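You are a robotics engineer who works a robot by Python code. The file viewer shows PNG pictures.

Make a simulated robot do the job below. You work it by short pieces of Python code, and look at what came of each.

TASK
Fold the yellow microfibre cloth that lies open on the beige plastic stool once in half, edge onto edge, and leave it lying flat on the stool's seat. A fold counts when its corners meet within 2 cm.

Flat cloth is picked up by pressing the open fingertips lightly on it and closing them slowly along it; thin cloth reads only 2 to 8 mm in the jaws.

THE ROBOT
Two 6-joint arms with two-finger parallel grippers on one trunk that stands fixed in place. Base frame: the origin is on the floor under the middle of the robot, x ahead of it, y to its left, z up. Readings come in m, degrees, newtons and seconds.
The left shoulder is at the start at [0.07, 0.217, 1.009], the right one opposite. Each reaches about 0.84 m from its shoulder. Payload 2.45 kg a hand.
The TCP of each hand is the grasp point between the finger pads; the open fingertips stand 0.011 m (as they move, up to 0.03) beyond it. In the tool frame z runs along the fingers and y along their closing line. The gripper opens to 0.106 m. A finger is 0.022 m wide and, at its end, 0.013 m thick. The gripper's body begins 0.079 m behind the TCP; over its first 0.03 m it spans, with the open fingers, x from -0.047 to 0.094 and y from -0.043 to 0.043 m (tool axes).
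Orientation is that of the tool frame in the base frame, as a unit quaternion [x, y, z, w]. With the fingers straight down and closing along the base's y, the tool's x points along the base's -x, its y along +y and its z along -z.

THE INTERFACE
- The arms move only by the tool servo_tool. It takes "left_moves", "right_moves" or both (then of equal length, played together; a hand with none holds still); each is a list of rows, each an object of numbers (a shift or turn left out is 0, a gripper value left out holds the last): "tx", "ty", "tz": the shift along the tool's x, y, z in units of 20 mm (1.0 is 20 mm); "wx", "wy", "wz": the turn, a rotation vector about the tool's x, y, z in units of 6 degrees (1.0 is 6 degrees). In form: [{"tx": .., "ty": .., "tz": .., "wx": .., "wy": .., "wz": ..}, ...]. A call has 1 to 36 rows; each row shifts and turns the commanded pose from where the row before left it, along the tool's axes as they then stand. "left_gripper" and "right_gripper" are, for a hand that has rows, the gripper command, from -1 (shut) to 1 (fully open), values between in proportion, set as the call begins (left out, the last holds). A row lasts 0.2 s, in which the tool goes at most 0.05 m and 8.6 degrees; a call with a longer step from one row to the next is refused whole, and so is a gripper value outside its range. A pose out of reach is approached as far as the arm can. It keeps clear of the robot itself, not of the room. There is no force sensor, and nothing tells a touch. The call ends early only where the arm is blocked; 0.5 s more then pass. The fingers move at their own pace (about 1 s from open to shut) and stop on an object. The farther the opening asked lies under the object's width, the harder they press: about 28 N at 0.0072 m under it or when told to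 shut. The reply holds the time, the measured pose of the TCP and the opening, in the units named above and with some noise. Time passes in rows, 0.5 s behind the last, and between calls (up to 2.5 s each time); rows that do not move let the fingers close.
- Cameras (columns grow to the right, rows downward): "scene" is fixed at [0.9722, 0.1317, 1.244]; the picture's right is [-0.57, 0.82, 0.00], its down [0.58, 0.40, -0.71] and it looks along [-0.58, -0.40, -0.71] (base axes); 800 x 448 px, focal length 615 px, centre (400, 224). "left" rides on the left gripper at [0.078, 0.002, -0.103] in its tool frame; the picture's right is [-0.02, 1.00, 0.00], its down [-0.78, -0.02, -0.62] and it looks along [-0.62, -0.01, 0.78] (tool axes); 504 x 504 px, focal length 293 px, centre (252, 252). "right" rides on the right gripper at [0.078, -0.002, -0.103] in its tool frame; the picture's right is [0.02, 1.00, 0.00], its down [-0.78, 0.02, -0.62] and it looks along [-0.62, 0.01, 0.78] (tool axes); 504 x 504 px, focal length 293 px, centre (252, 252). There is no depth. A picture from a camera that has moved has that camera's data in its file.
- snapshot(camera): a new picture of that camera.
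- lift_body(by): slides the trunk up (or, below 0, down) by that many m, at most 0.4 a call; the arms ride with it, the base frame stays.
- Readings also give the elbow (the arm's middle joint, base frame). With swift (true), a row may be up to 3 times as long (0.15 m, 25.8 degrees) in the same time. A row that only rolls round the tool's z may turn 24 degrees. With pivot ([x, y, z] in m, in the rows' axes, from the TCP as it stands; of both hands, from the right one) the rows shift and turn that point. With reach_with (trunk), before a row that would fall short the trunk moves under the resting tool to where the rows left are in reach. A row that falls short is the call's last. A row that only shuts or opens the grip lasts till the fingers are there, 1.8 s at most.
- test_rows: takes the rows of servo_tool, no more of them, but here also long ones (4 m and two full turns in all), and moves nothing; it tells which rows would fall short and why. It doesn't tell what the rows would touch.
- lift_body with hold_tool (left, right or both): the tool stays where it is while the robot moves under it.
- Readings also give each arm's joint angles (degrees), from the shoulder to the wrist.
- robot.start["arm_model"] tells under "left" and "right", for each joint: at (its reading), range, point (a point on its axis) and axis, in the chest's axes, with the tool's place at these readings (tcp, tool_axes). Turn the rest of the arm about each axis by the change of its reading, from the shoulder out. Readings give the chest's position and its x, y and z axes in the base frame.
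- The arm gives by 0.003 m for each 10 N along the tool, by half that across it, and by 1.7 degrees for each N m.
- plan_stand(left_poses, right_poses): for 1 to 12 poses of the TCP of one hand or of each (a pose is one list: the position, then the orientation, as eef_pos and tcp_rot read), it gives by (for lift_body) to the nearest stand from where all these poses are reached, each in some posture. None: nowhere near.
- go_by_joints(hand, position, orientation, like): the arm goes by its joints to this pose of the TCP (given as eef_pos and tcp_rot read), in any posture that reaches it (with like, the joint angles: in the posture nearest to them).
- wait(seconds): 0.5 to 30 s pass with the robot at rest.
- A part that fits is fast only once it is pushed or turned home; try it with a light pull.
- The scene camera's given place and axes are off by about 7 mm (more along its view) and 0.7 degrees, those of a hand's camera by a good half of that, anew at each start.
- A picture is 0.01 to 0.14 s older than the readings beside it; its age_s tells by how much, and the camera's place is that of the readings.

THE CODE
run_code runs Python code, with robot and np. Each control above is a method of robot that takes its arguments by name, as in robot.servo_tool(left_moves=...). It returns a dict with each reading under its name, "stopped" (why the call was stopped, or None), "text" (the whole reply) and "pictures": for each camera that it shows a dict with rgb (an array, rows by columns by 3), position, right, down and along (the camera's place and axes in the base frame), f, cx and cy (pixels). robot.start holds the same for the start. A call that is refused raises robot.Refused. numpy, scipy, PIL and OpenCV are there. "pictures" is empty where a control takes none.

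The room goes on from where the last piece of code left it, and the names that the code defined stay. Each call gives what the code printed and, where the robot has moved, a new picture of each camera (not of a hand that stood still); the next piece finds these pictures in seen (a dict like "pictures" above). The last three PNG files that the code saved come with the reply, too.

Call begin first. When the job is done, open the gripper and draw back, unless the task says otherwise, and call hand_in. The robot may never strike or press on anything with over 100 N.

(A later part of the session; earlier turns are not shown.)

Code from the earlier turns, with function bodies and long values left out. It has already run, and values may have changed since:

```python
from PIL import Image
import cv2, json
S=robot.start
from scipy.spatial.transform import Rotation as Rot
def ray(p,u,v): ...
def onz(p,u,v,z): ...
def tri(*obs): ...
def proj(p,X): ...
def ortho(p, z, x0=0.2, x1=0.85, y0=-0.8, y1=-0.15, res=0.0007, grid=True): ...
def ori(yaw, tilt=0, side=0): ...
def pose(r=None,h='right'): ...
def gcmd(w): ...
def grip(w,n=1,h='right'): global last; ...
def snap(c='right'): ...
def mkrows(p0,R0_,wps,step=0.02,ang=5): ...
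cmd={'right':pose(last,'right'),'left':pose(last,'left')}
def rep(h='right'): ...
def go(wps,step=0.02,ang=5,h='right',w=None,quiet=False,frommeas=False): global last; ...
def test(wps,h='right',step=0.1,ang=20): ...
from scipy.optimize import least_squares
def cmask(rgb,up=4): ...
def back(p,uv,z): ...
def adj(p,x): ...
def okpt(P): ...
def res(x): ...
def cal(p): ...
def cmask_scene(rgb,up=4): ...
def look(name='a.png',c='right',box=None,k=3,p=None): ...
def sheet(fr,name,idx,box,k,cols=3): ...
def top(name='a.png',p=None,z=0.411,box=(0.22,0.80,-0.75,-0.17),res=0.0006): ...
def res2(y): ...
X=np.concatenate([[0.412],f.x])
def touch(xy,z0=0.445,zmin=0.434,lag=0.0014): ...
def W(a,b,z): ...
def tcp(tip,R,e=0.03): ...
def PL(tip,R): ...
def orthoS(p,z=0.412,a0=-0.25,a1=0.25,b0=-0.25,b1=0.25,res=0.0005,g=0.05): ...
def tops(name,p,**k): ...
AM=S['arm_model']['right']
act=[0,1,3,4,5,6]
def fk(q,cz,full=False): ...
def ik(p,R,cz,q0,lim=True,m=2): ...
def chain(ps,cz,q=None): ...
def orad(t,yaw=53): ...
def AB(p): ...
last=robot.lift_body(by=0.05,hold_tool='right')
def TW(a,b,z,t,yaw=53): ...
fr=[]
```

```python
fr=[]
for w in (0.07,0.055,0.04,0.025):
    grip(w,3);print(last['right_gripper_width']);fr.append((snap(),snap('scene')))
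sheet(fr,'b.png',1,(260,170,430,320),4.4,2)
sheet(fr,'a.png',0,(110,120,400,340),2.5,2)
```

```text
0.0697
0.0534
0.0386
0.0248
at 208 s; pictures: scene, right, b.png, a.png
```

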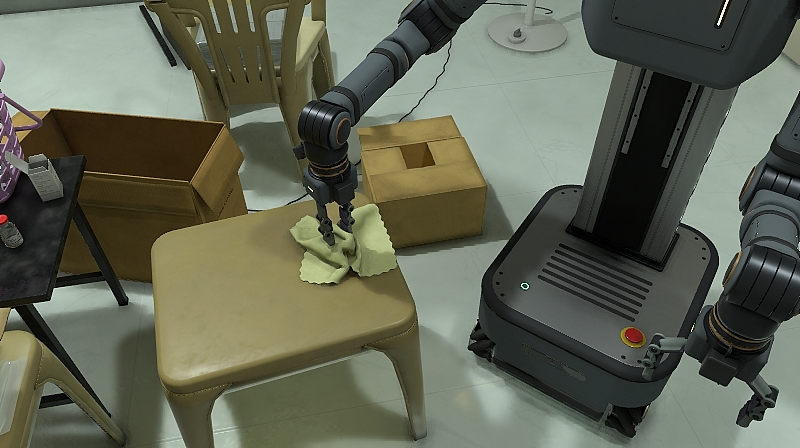

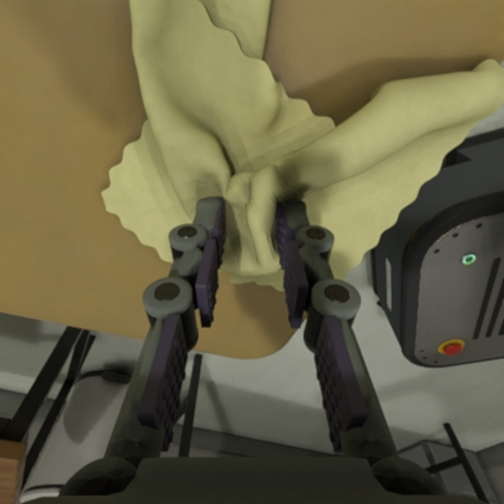

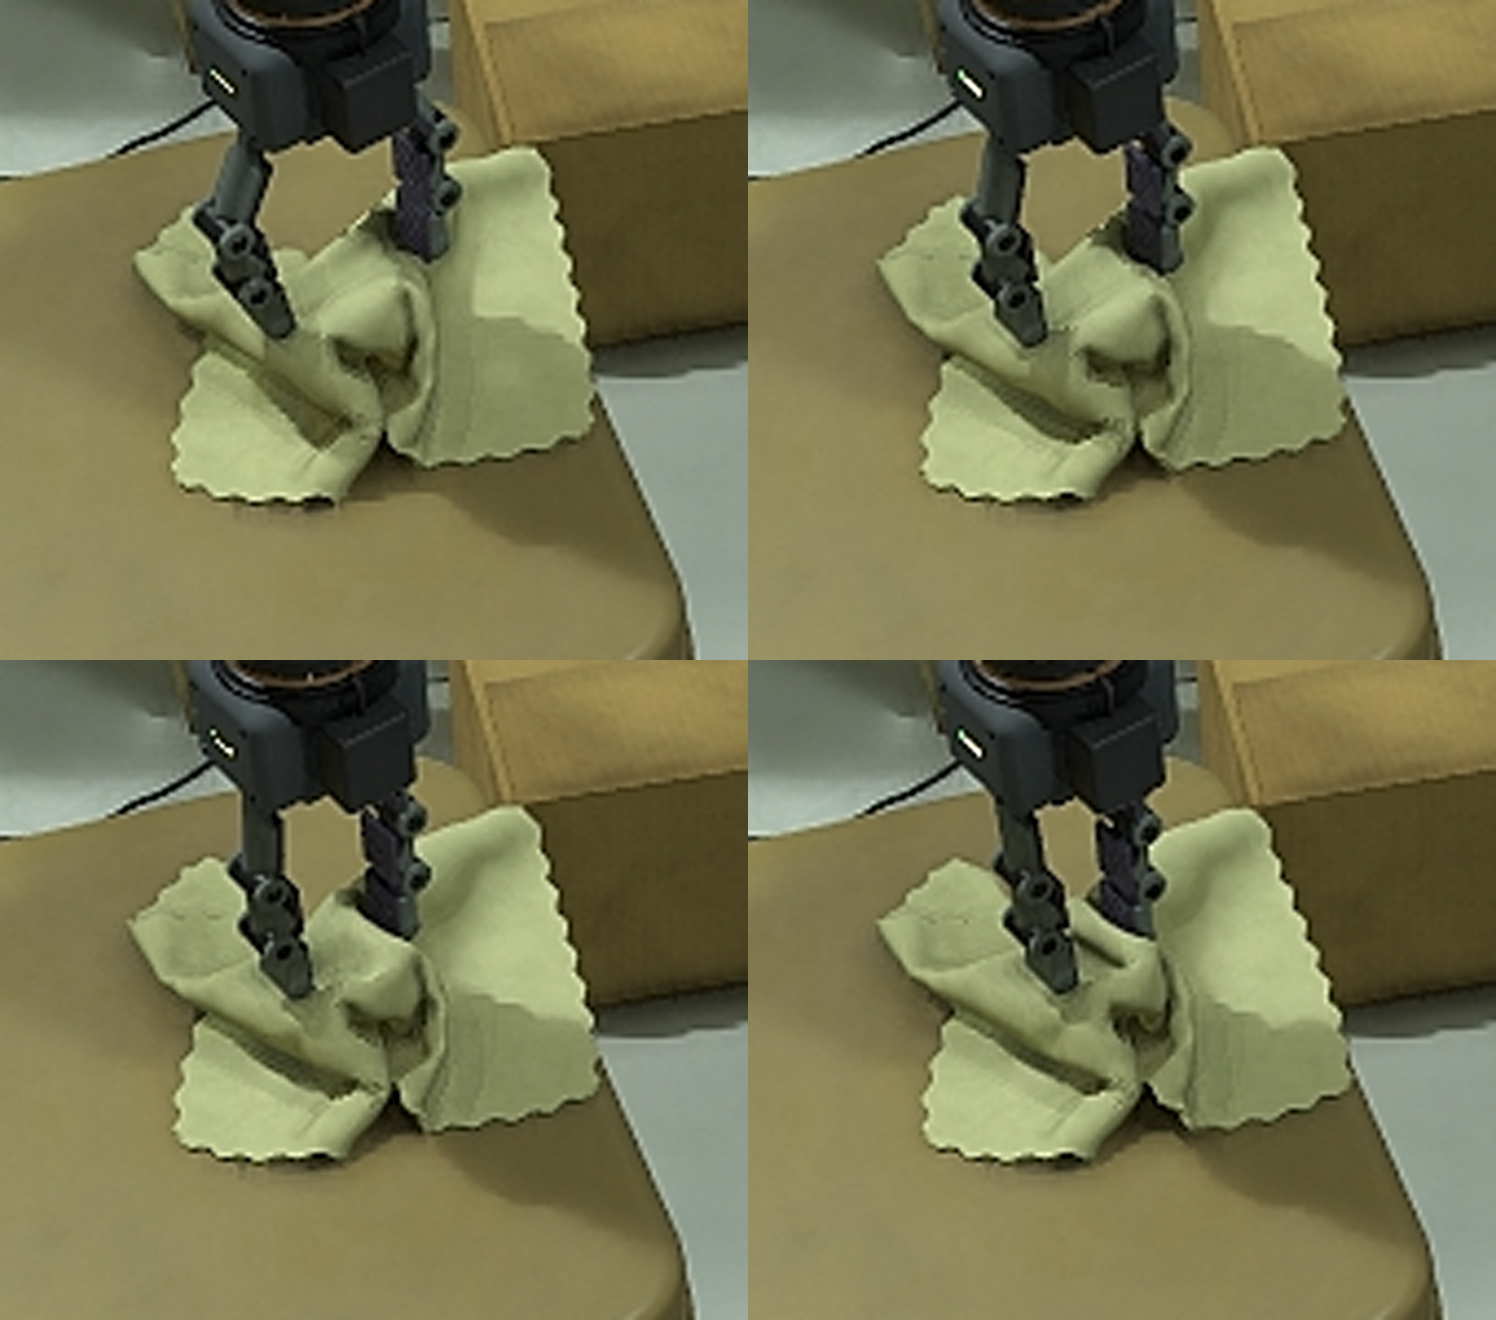

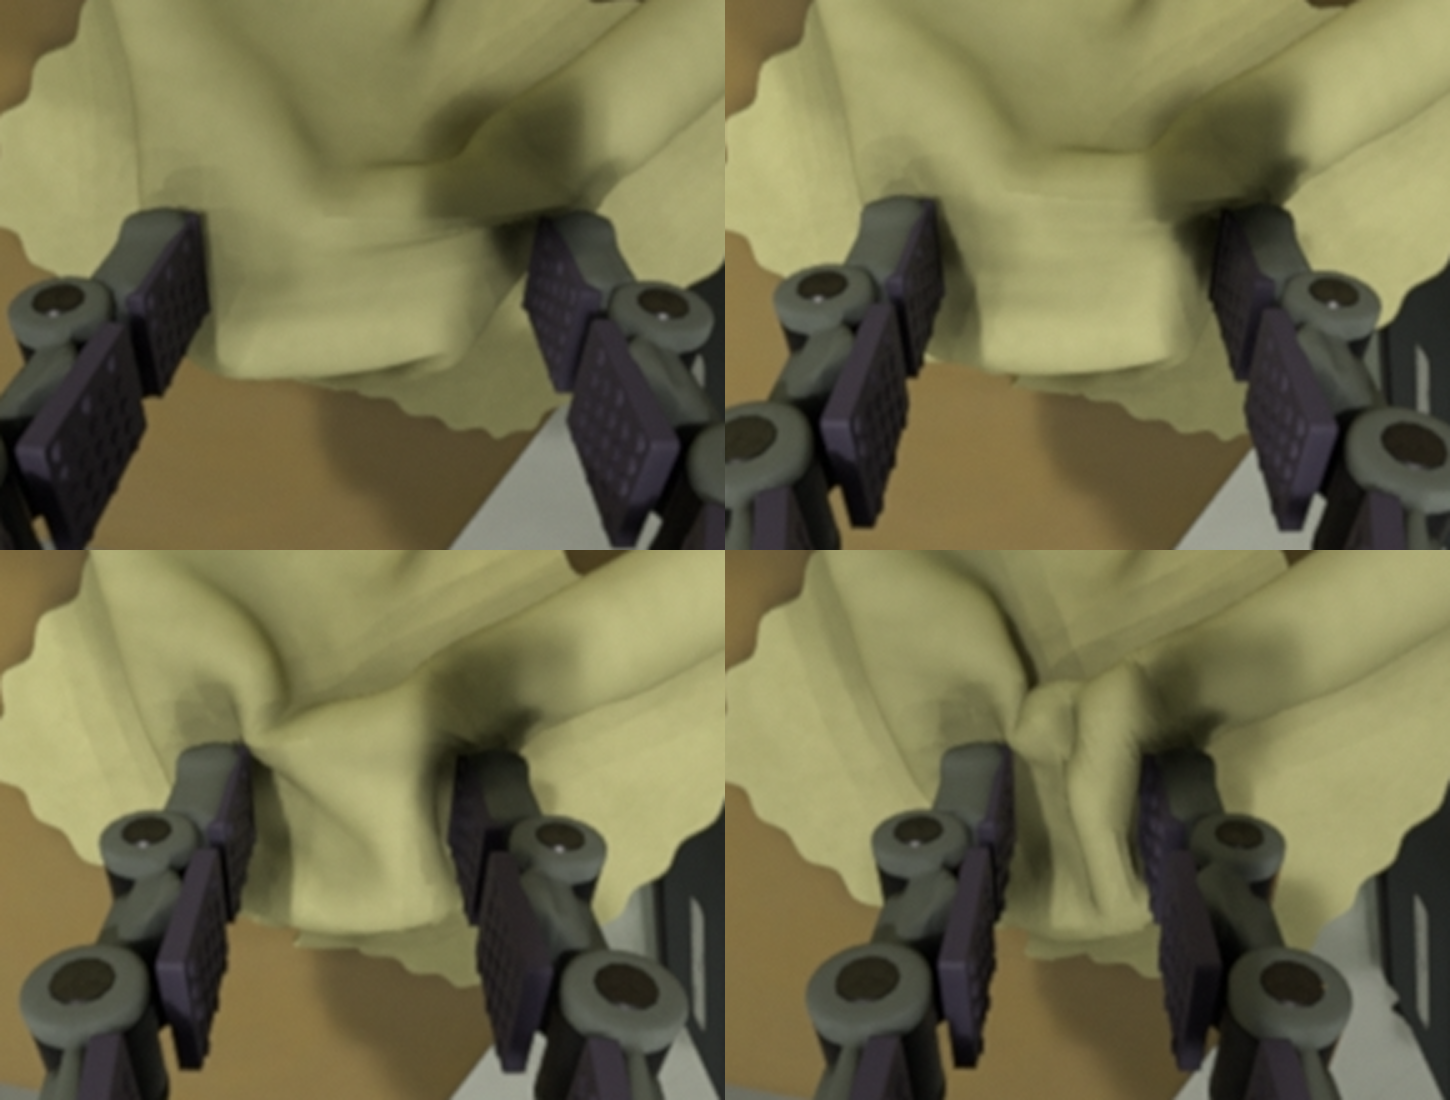

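```python
fr=[]
for w in (0.045,0.062):
    grip(w,3);print(last['right_gripper_width']);fr.append((snap(),snap('scene')))
sheet(fr,'b.png',1,(260,170,430,320),4.4,2)
sheet(fr,'a.png',0,(110,120,400,340),2.5,2)
AML=S['arm_model']['left']
class Arm:
    def __init__(s,AM):
        s.J0=np.array(AM['at']);s.JP=np.array(AM['point']);s.JA=np.array(AM['axis']);s.RNG=np.array(AM['range']);s.TA=np.array(AM['tool_axes']).T;s.tcp=np.array(AM['tcp'])
    def fk(s,q,cz):
        R=np.eye(3);t=np.zeros(3);pts=[]
        for i in act:
            pts.append(R@s.JP[i]+t)
            Ri=Rot.from_rotvec(s.JA[i]/np.linalg.norm(s.JA[i])*np.radians(q[i]-s.J0[i])).as_matrix()
            t=R@(s.JP[i]-Ri@s.JP[i])+t;R=R@Ri
        c=np.array([0.002,-0.0007,cz-0.002])
        return R@s.tcp+t+c,R@s.TA,[x+c for x in pts]
    def ik(s,p,R,cz,q0,m=1):
        Rm=R.as_matrix()
        def f(x):
            q=np.zeros(7);q[act]=x;pp,RR,_=s.fk(q,cz)
            return np.concatenate([(pp-p)*10,Rot.from_matrix(RR@Rm.T).as_rotvec()])
        lo,hi=s.RNG[act,0]+m,s.RNG[act,1]-m
        r=least_squares(f,np.clip(np.array(q0,float)[act],lo+1e-3,hi-1e-3),bounds=(lo,hi),x_scale=30,max_nfev=50)
        q=np.zeros(7);q[act]=r.x
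        return q,np.linalg.norm(r.fun)
LA=Arm(AML);RA=Arm(AM)
# how far to the right can the left fingertips get at seat height?
for cz in (0.75,0.85,0.95):
  for (a,b) in ((-0.19,0.13),(-0.15,0.08),(-0.15,0.03),(-0.10,0.08),(-0.12,-0.02)):
    out=[]
    for yaw in (-60,-75,-90,-105):
      for tl in (30,45,60,75):
        R=ori(yaw,tl);q,e=LA.ik(tcp(W(a,b,0.42),R),R,cz,[30,-15,0,60,-60,-50,0])
        if e<0.01: out.append((yaw,tl))
    print(cz,a,b,W(a,b,0)[:2].round(2),out)
```

```text
0.0447
0.0612
0.75 -0.19 0.13 [ 0.43 -0.24] []
0.75 -0.15 0.08 [ 0.43 -0.3 ] []
0.75 -0.15 0.03 [ 0.4  -0.34] []
0.75 -0.1 0.08 [ 0.47 -0.33] []
0.75 -0.12 -0.02 [ 0.4 -0.4] []
0.85 -0.19 0.13 [ 0.43 -0.24] []
0.85 -0.15 0.08 [ 0.43 -0.3 ] []
0.85 -0.15 0.03 [ 0.4  -0.34] []
0.85 -0.1 0.08 [ 0.47 -0.33] []
0.85 -0.12 -0.02 [ 0.4 -0.4] []
0.95 -0.19 0.13 [ 0.43 -0.24] []
0.95 -0.15 0.08 [ 0.43 -0.3 ] []
0.95 -0.15 0.03 [ 0.4  -0.34] []
0.95 -0.1 0.08 [ 0.47 -0.33] []
0.95 -0.12 -0.02 [ 0.4 -0.4] []
at 210 s; pictures: scene, right, b.png, a.png
```

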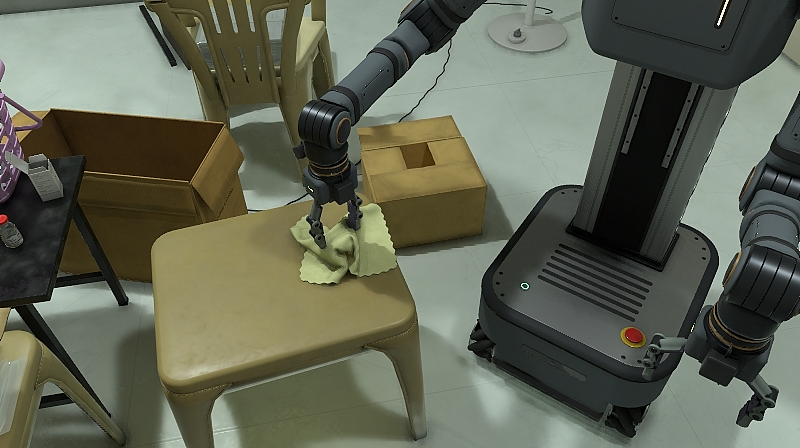

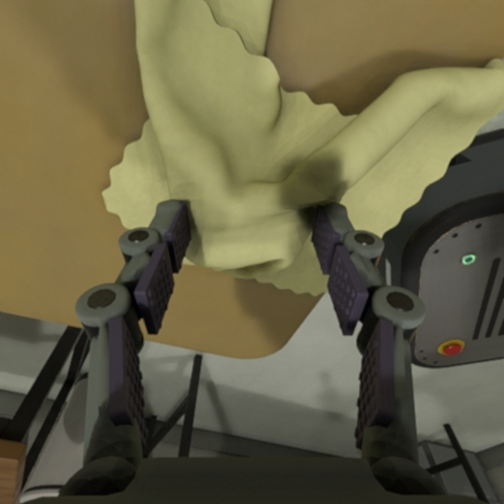

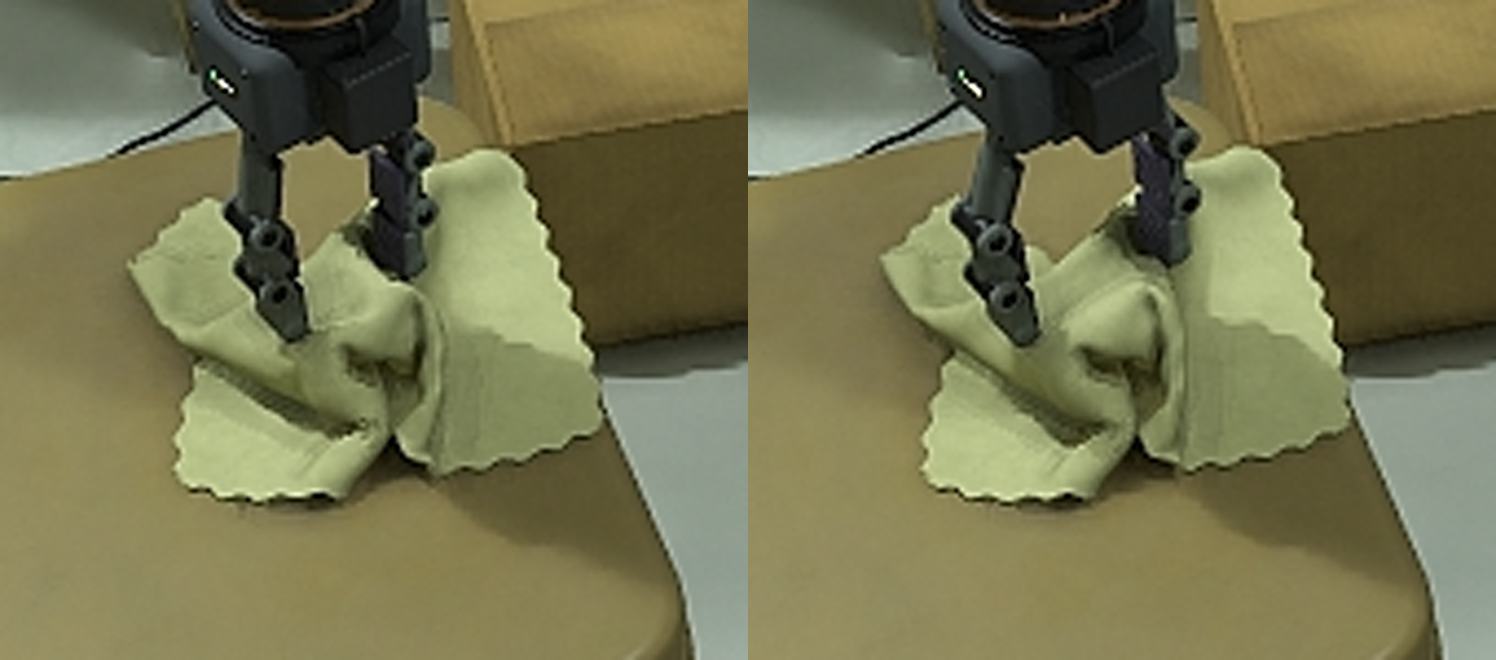

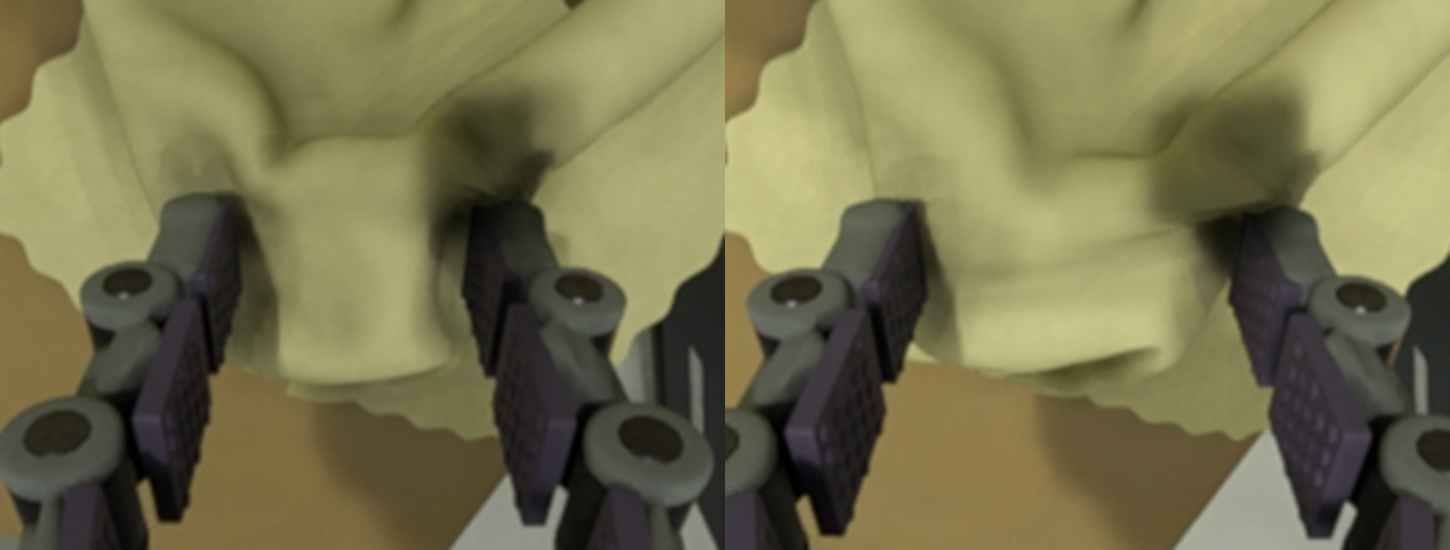

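```python
def lori(yaw,tilt,roll=0): return ori(yaw,tilt)*Rot.from_euler('z',roll,degrees=True)
seeds=[[30,-20,0,40,-70,-60,0],[50,-20,0,40,70,-60,0],[30,-20,0,40,-120,-60,0],[30,-20,0,40,100,40,0],[30,-20,0,40,-60,40,0]]
def lsolve(tip,R,cz):
    out=[]
    for s_ in seeds:
        q,e=LA.ik(tcp(tip,R),R,cz,s_)
        if e<0.01 and not any(np.abs(q-o).max()<3 for o in out): out.append(q.round(0))
    return out
for cz in (0.78,0.84,0.90):
  for tip in ((0.47,-0.19,0.44),(0.47,-0.23,0.44),(0.50,-0.25,0.44)):
    for yaw,tl in ((-65,90),(-80,90),(-80,70)):
        o=lsolve(np.array(tip),lori(yaw,tl,0),cz)
        if o: print(cz,tip,yaw,tl,o)
```

```text
0.84 (0.47, -0.19, 0.44) -80 90 [array([   7.,  -20.,    0.,   63.,   75.,  -71., -109.])]
0.9 (0.47, -0.19, 0.44) -65 90 [array([   2.,  -21.,    0.,   56.,   87.,  -57., -126.])]
0.9 (0.47, -0.19, 0.44) -80 90 [array([  16.,  -17.,    0.,   40.,   85.,  -69., -124.])]
0.9 (0.47, -0.23, 0.44) -80 90 [array([  22.,  -20.,    0.,   28.,   87.,  -65., -130.])]
at 210 s; pictures: none, as the robot has not moved
```

```python
last=robot.lift_body(by=-0.04,hold_tool='right');rep();cmd['left']=pose(last,'left')
for roll in (90,-90):
    R=lori(-88,90,roll);print(roll,R.as_matrix()[:,0],lsolve(np.array([0.47,-0.10,0.46]),R,0.905),lsolve(np.array([0.47,-0.22,0.45]),R,0.905))
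go([((0.485,-0.335,0.48),ori(30))],step=0.008,ang=4)
look('b.png','scene',(240,170,450,340),6);
```

```text
right pos [ 0.3937 -0.3985  0.48  ] err [-1.8302 -0.9487  2.    ] rot err [ 0.2 -0.  -0.1] w 0.0612 J [-7.9, 47.5, 0.0, 104.5, 47.0, -91.9, -61.2] elb [0.0713, -0.4363, 0.7092] chest 0.9096 stop None
90 [ 0.9994  0.0349 -0.    ] [array([ 18.,  -7.,   0.,  45.,  86., -83., 153.])] []
-90 [-0.9994 -0.0349 -0.    ] [array([ 18.,  -7.,   0.,  45.,  86., -83., -27.])] []
right pos [ 0.4835 -0.3342  0.4826] err [-1.5  0.8  2.6] rot err [-0.2  0.2 -0.1] w 0.0612 J [13.4, 21.3, 0.0, 91.0, 21.2, -104.3, -29.6] elb [0.1619, -0.3241, 0.6484] chest 0.9096 stop None
at 215 s; pictures: scene, right, left, b.png
```

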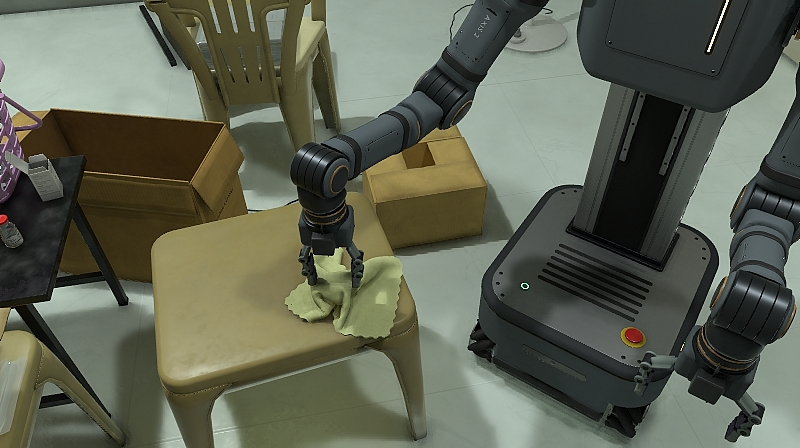

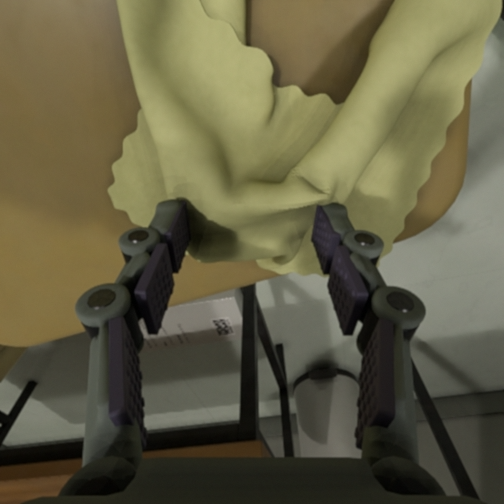

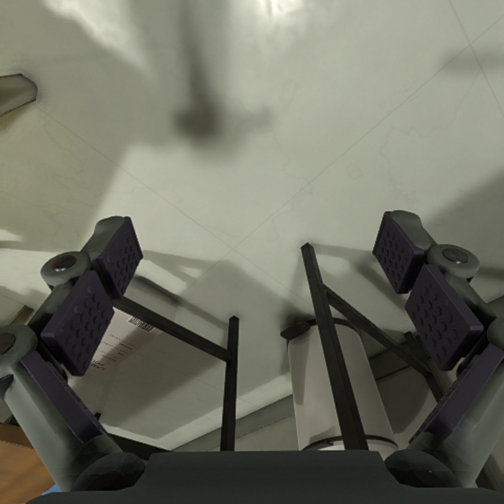

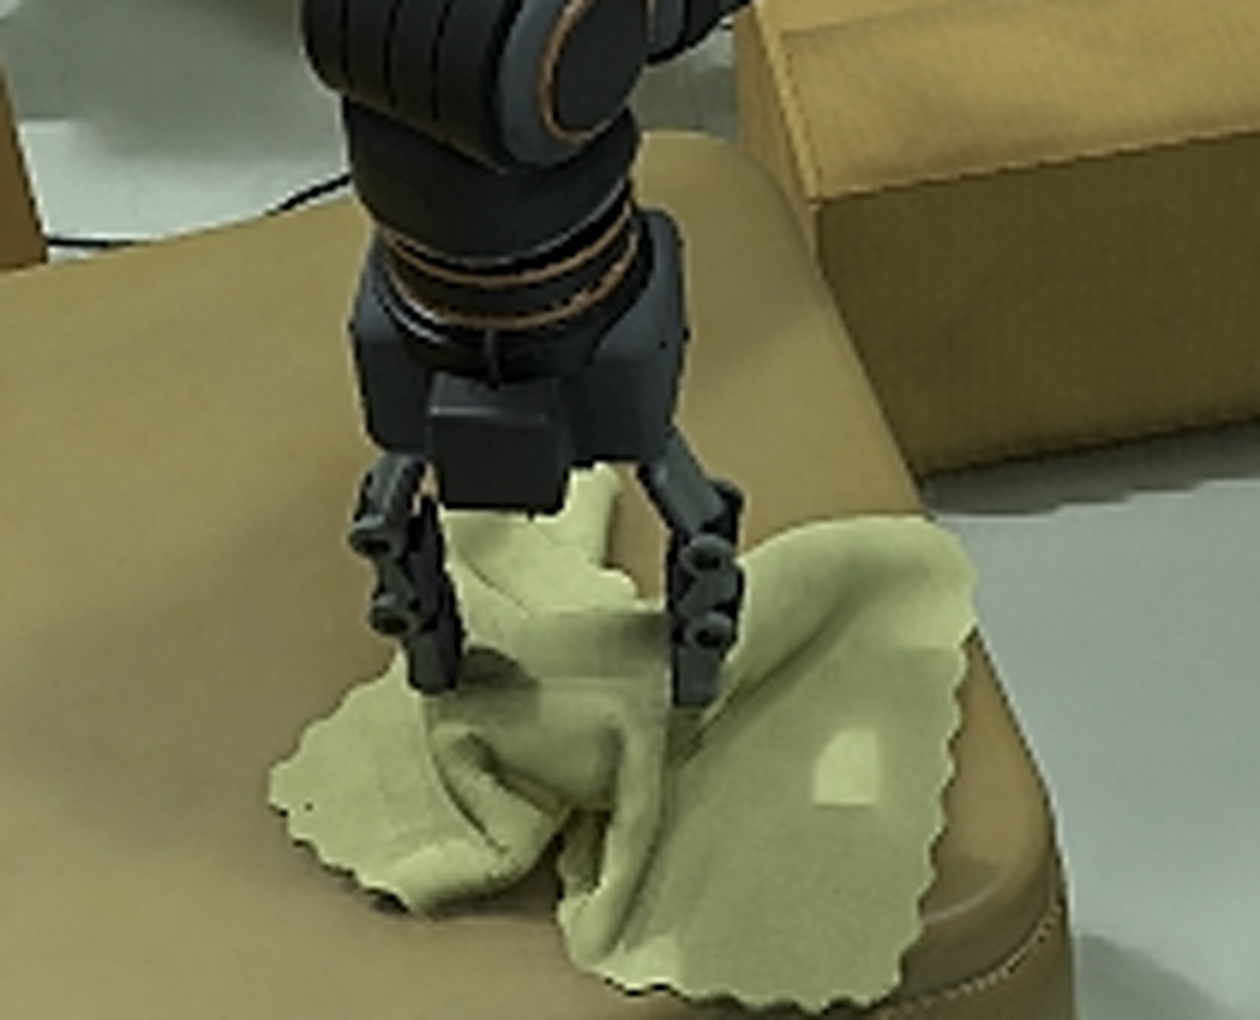

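```python
cmd['right']=(pose()[0],cmd['right'][1])
RL=lori(-88,90,-90)
wp=[((0.46,0.10,0.49),lori(-88,45,-90)),(tcp((0.48,-0.09,0.46),RL),RL)]
test(wp,h='left',step=0.05,ang=10)
go(wp,h='left',ang=7,w=0.04)
l1=look('a.png','left',None,2.5)
```

```text
every row is in reach
left pos [ 0.481  -0.0618  0.4583] err [ 2.047  -1.7817 -1.7   ] rot err [-0.3 -0.2  0.2] w 0.0399 J [22.5, -6.1, 0.0, 36.3, 87.9, -83.5, -31.5] elb [0.2106, 0.1838, 0.6489] chest 0.9106 stop None
at 219 s; pictures: scene, left, a.png
```

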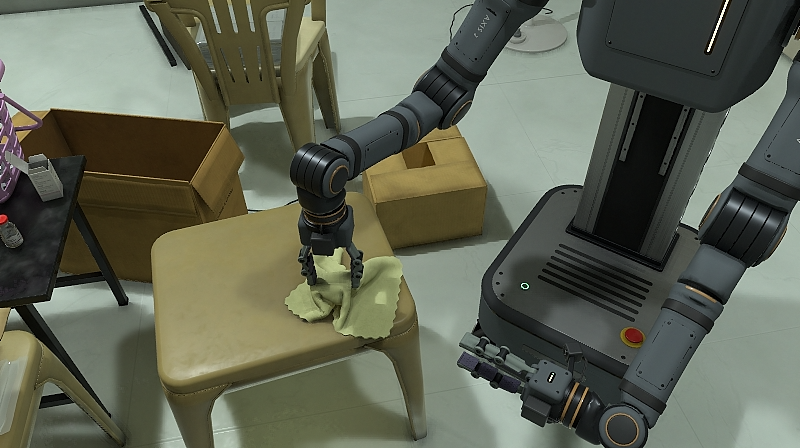

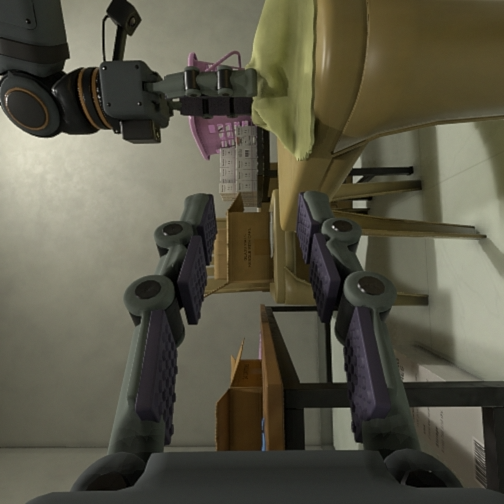

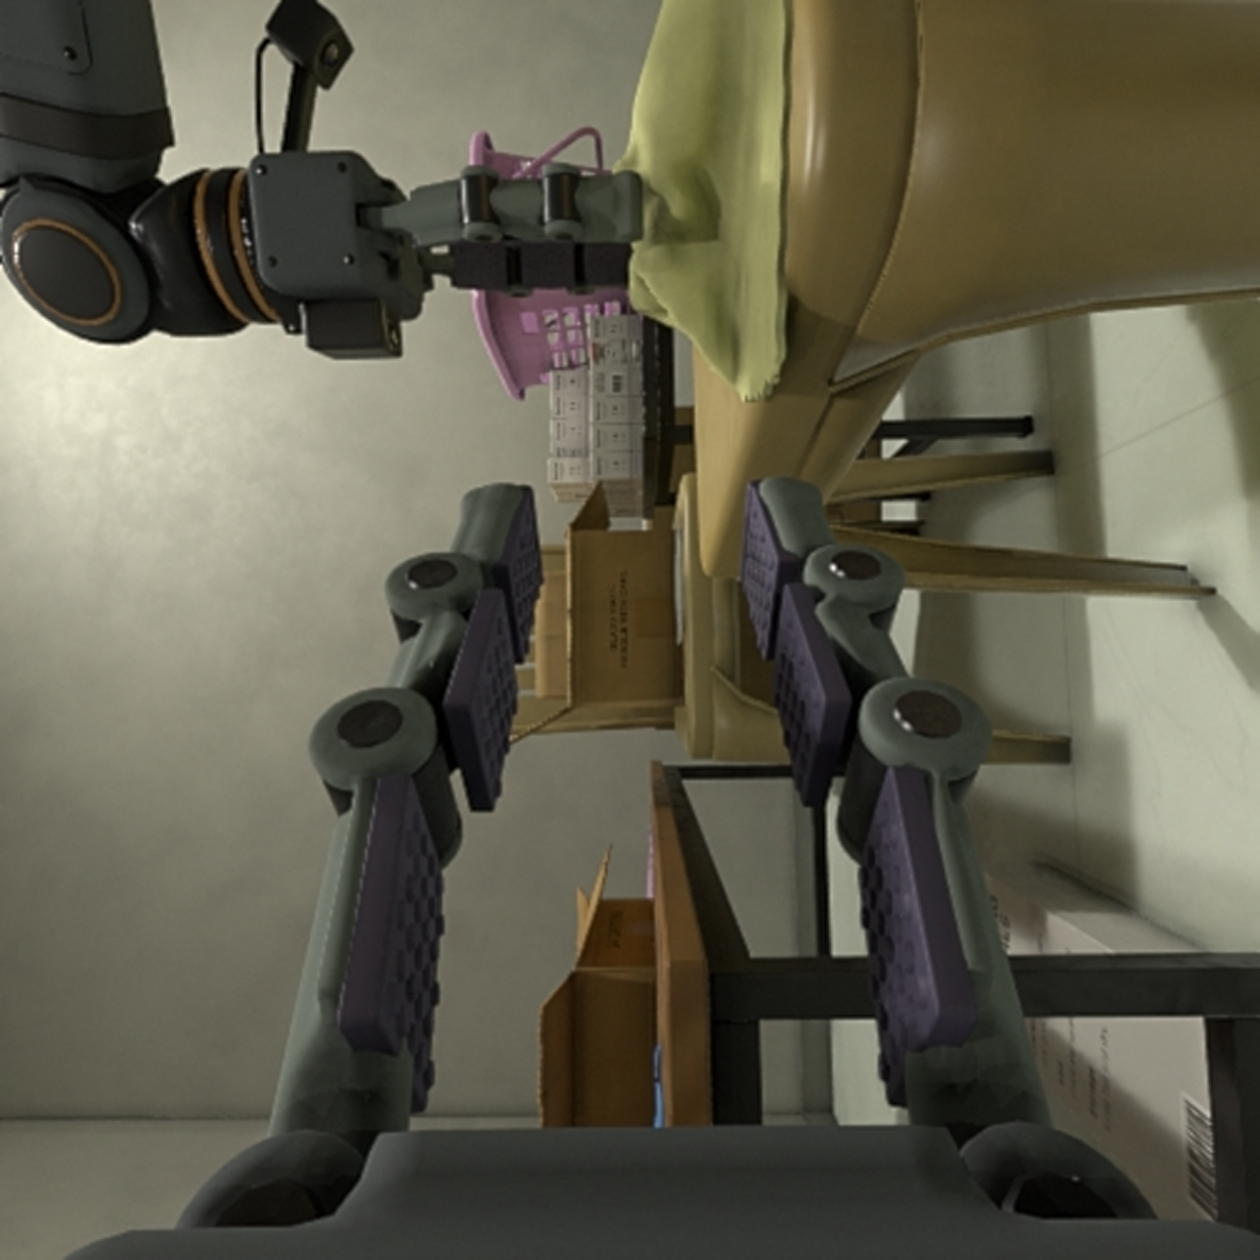

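```python
def lookL(name,box=None,k=3,p=None):
    p=p or snap('left')
    im=p['rgb'] if box is None else p['rgb'][box[1]:box[3],box[0]:box[2]]
    Image.fromarray(np.ascontiguousarray(np.rot90(cv2.resize(im,None,fx=k,fy=k,interpolation=cv2.INTER_CUBIC),-1))).save(name)
    return p
go([((0.485,-0.28,0.49),ori(22))],step=0.006,ang=4)
l1=lookL('a.png',(130,0,400,260),4.5)
s1=look('b.png','scene',(280,210,530,410),5);r1=snap()
```

```text
right pos [ 0.4861 -0.2807  0.4893] err [ 1.1 -0.7 -0.7] rot err [ 0.   0.  -0.1] w 0.0612 J [13.8, 12.3, 0.0, 94.3, 12.6, -107.8, -20.9] elb [0.1694, -0.2766, 0.6367] chest 0.9106 stop None
at 222 s; pictures: scene, right, a.png, b.png
```

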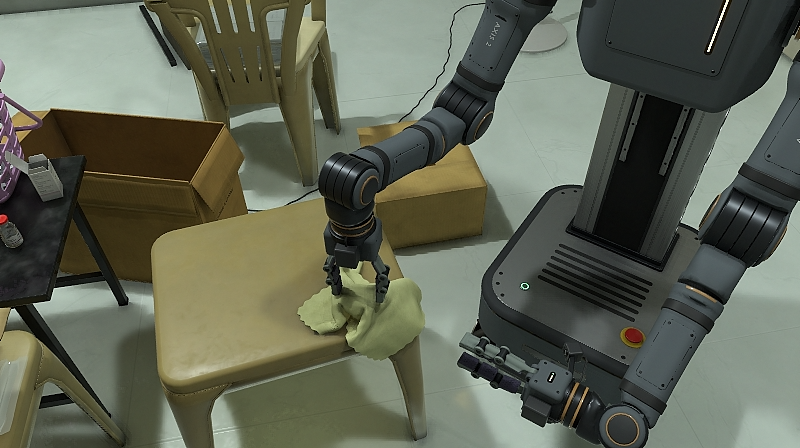

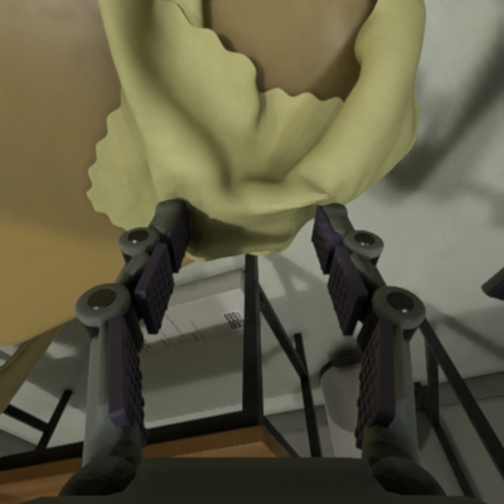

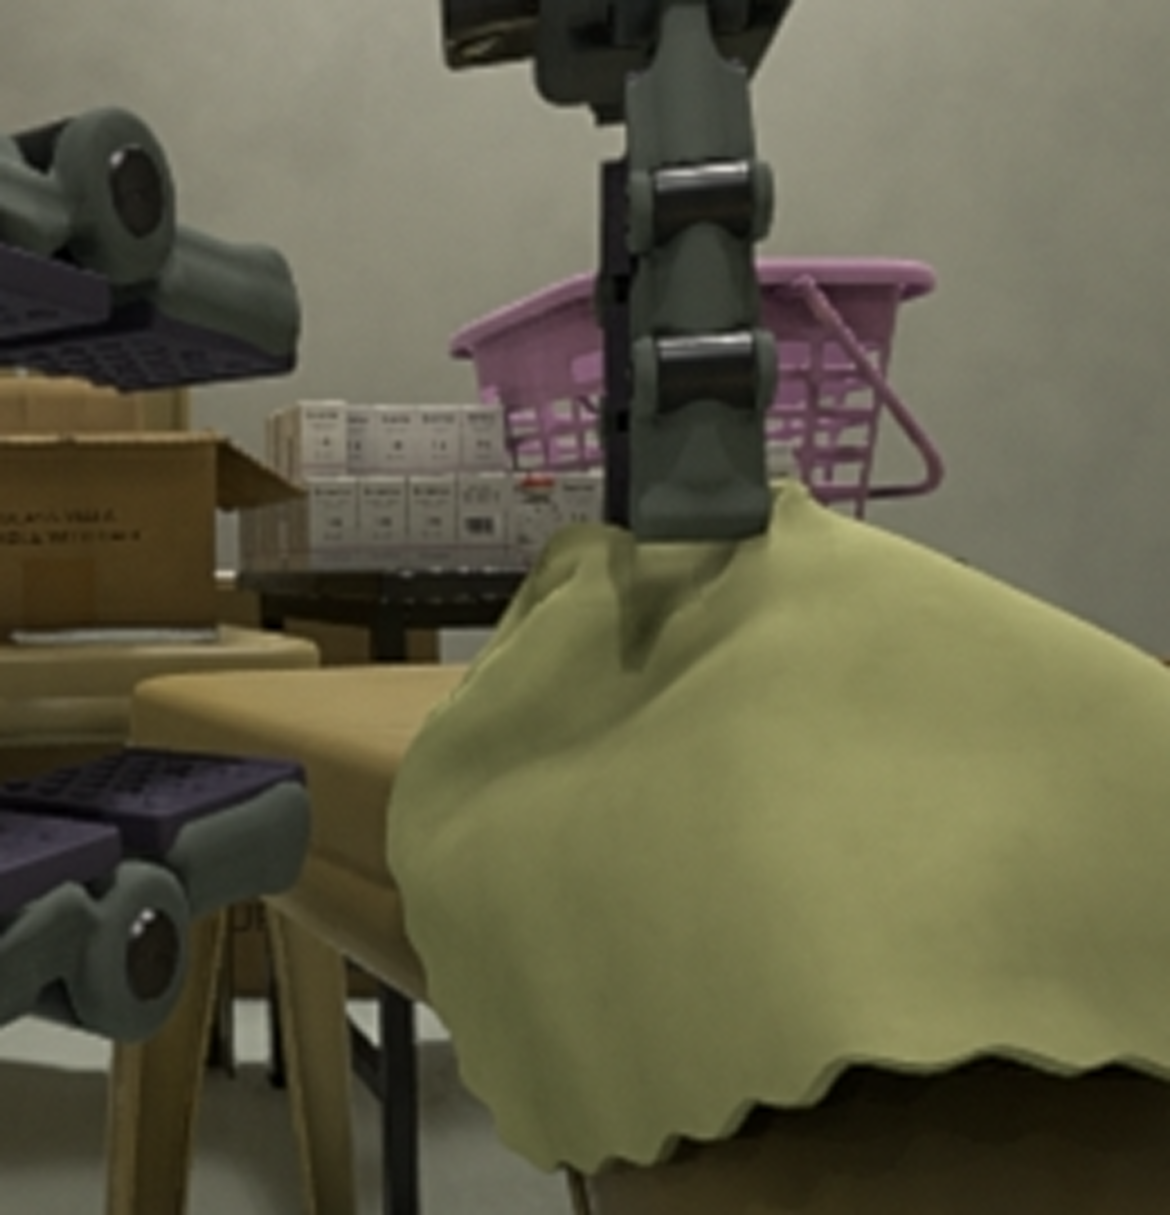

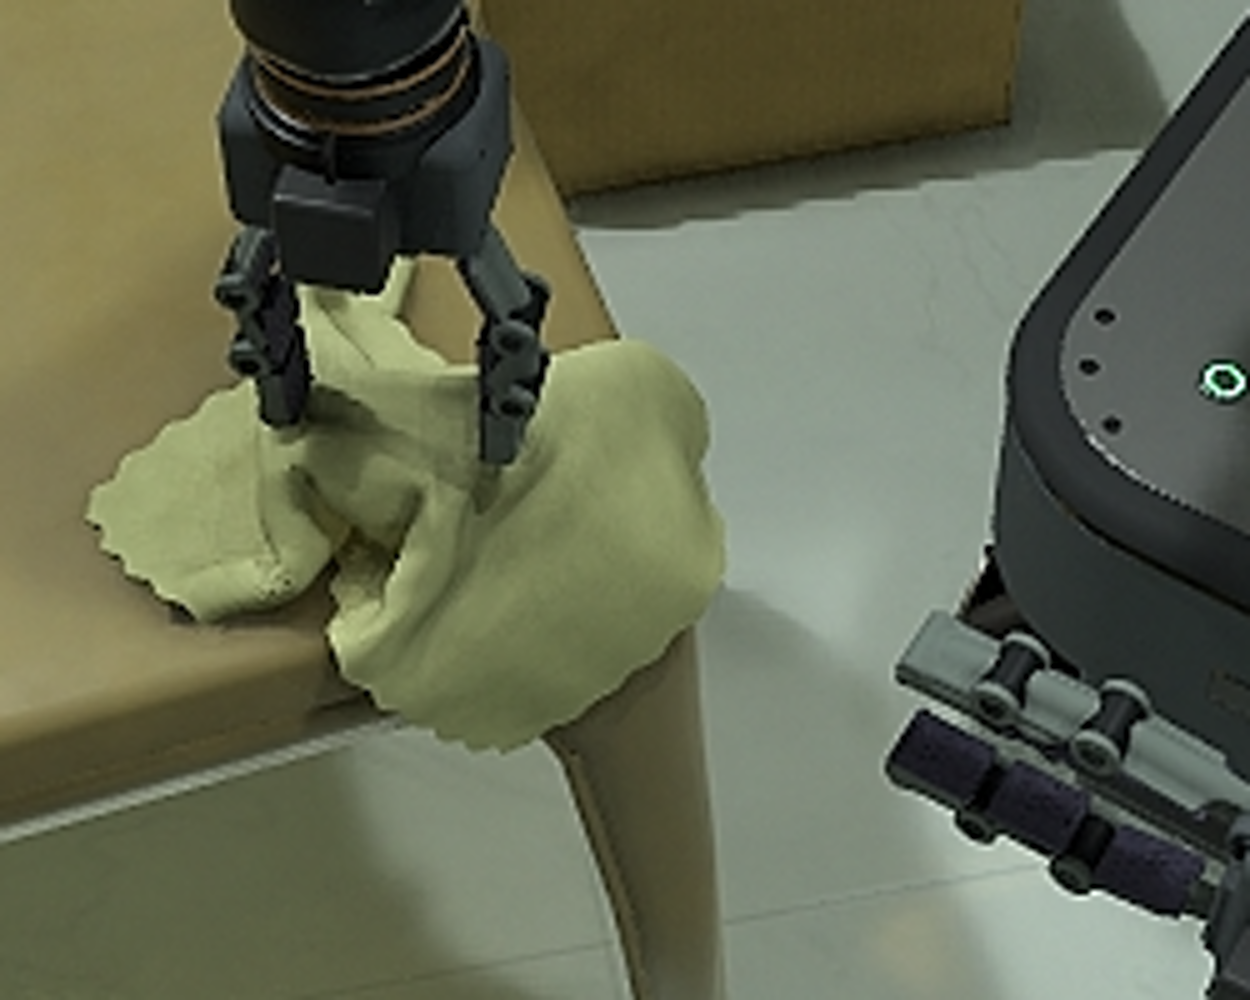

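```python
def cal(p,which=None):
    if p['rgb'].shape[1]==800: return adj(p,X[7:13])
    if which=='left': return p
    return adj(p,X[1:7])
def lpix(xr,yr,box,k): return (yr/k+box[0], ((box[3]-box[1])*k-xr)/k+box[1])
box=(130,0,400,260)
im=cv2.resize(s1['rgb'][280:380,340:450],None,fx=10,fy=10,interpolation=cv2.INTER_CUBIC)
for (xr,yr),col in zip(((1000,1047),(850,1055),(750,1105),(565,1168),(1160,1072)),[(255,0,0),(0,0,255),(255,0,255),(0,255,255),(255,255,255)]):
    o,dv=ray(l1,*lpix(xr,yr,box,4.5))
    for t in np.arange(0.17,0.30,0.01):
        P=o+dv*t;uv=(proj(cal(s1),P)-[340,280])*10
        cv2.circle(im,tuple(int(v) for v in uv),3,col,-1)
        if abs(t*100%2)<0.1 or abs(t*100%2)>1.9: cv2.putText(im,'%d'%round(t*100),(int(uv[0])+4,int(uv[1])),0,0.4,col,1)
    print(col,[ (o+dv*t).round(3) for t in (0.2,0.22,0.24,0.26)])
Image.fromarray(im).save('a.png')
# fingertip check in the left camera
p,R=pose();print(proj(l1,p+R.apply([0,0.037,0.0286])),lpix(700,540,box,4.5))
```

```text
(255, 0, 0) [array([ 0.414, -0.151,  0.4  ]), array([ 0.416, -0.17 ,  0.394]), array([ 0.418, -0.189,  0.388]), array([ 0.419, -0.208,  0.382])]
(0, 0, 255) [array([ 0.429, -0.148,  0.396]), array([ 0.432, -0.167,  0.39 ]), array([ 0.435, -0.186,  0.384]), array([ 0.438, -0.205,  0.378])]
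(255, 0, 255) [array([ 0.439, -0.144,  0.389]), array([ 0.443, -0.162,  0.382]), array([ 0.448, -0.18 ,  0.375]), array([ 0.452, -0.199,  0.369])]
(0, 255, 255) [array([ 0.459, -0.134,  0.379]), array([ 0.465, -0.151,  0.371]), array([ 0.471, -0.169,  0.364]), array([ 0.477, -0.186,  0.356])]
(255, 255, 255) [array([ 0.4  , -0.152,  0.4  ]), array([ 0.4  , -0.171,  0.394]), array([ 0.4  , -0.19 ,  0.388]), array([ 0.401, -0.209,  0.383])]
[250.9296 108.7837] (250.0, 104.44444444444444)
at 222 s; pictures: a.png
```

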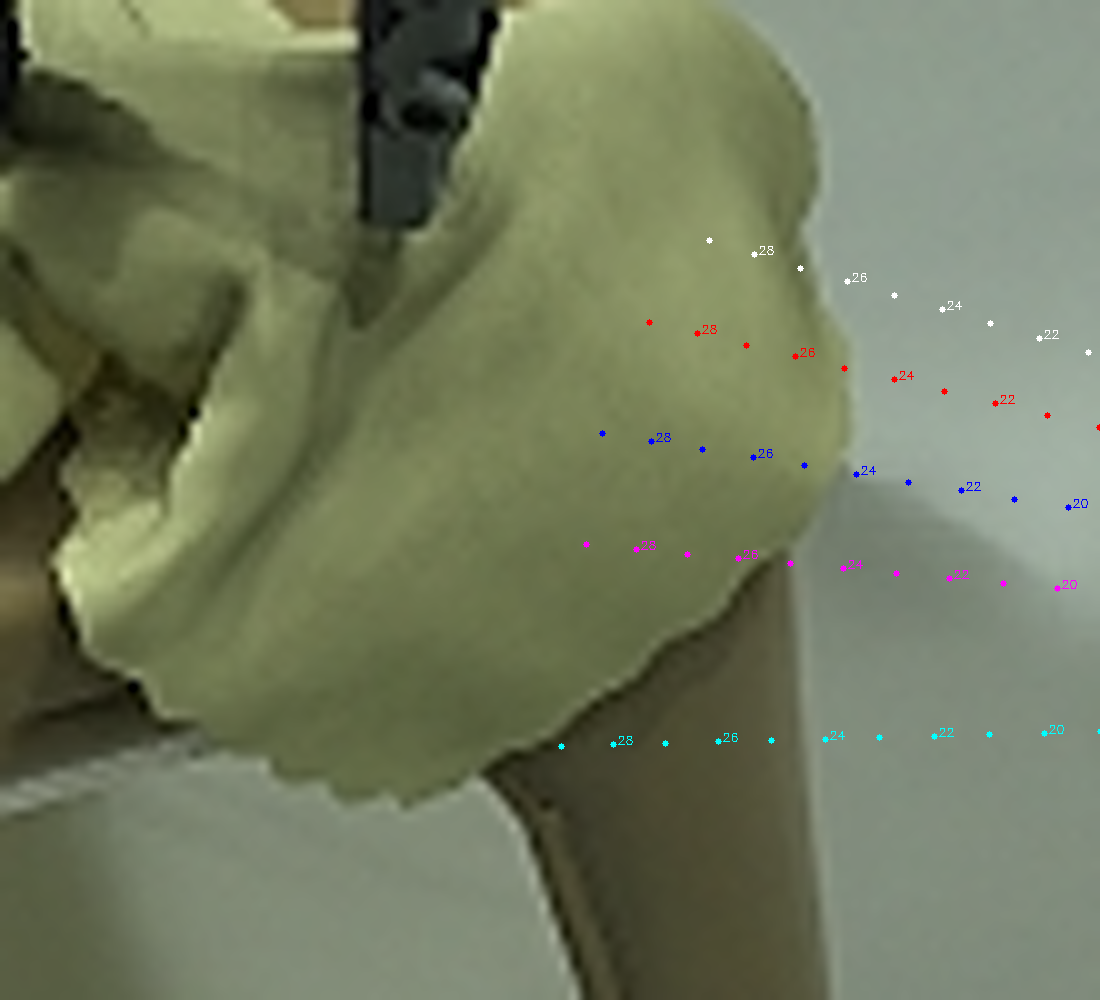

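```python
R=ori(10,0,40)
wp=[(tcp((0.478,-0.295,0.478),R),R)]
test(wp+[(tcp((0.45,-0.39,0.55),ori(-5,0,50)),ori(-5,0,50))])
go(wp,step=0.006,ang=4)
l1=lookL('a.png',(130,0,400,260),4.5)
s1=look('b.png','scene',(240,190,530,410),5);r1=snap()
```

```text
every row is in reach
right pos [ 0.4826 -0.315   0.5001] err [ 1.2514 -1.0093 -0.8813] rot err [ 0.3 -0.1  0.1] w 0.0612 J [21.5, 31.4, 0.0, 66.9, 67.3, -104.7, -16.4] elb [0.1887, -0.3743, 0.6842] chest 0.9106 stop None
at 225 s; pictures: scene, right, a.png, b.png
```

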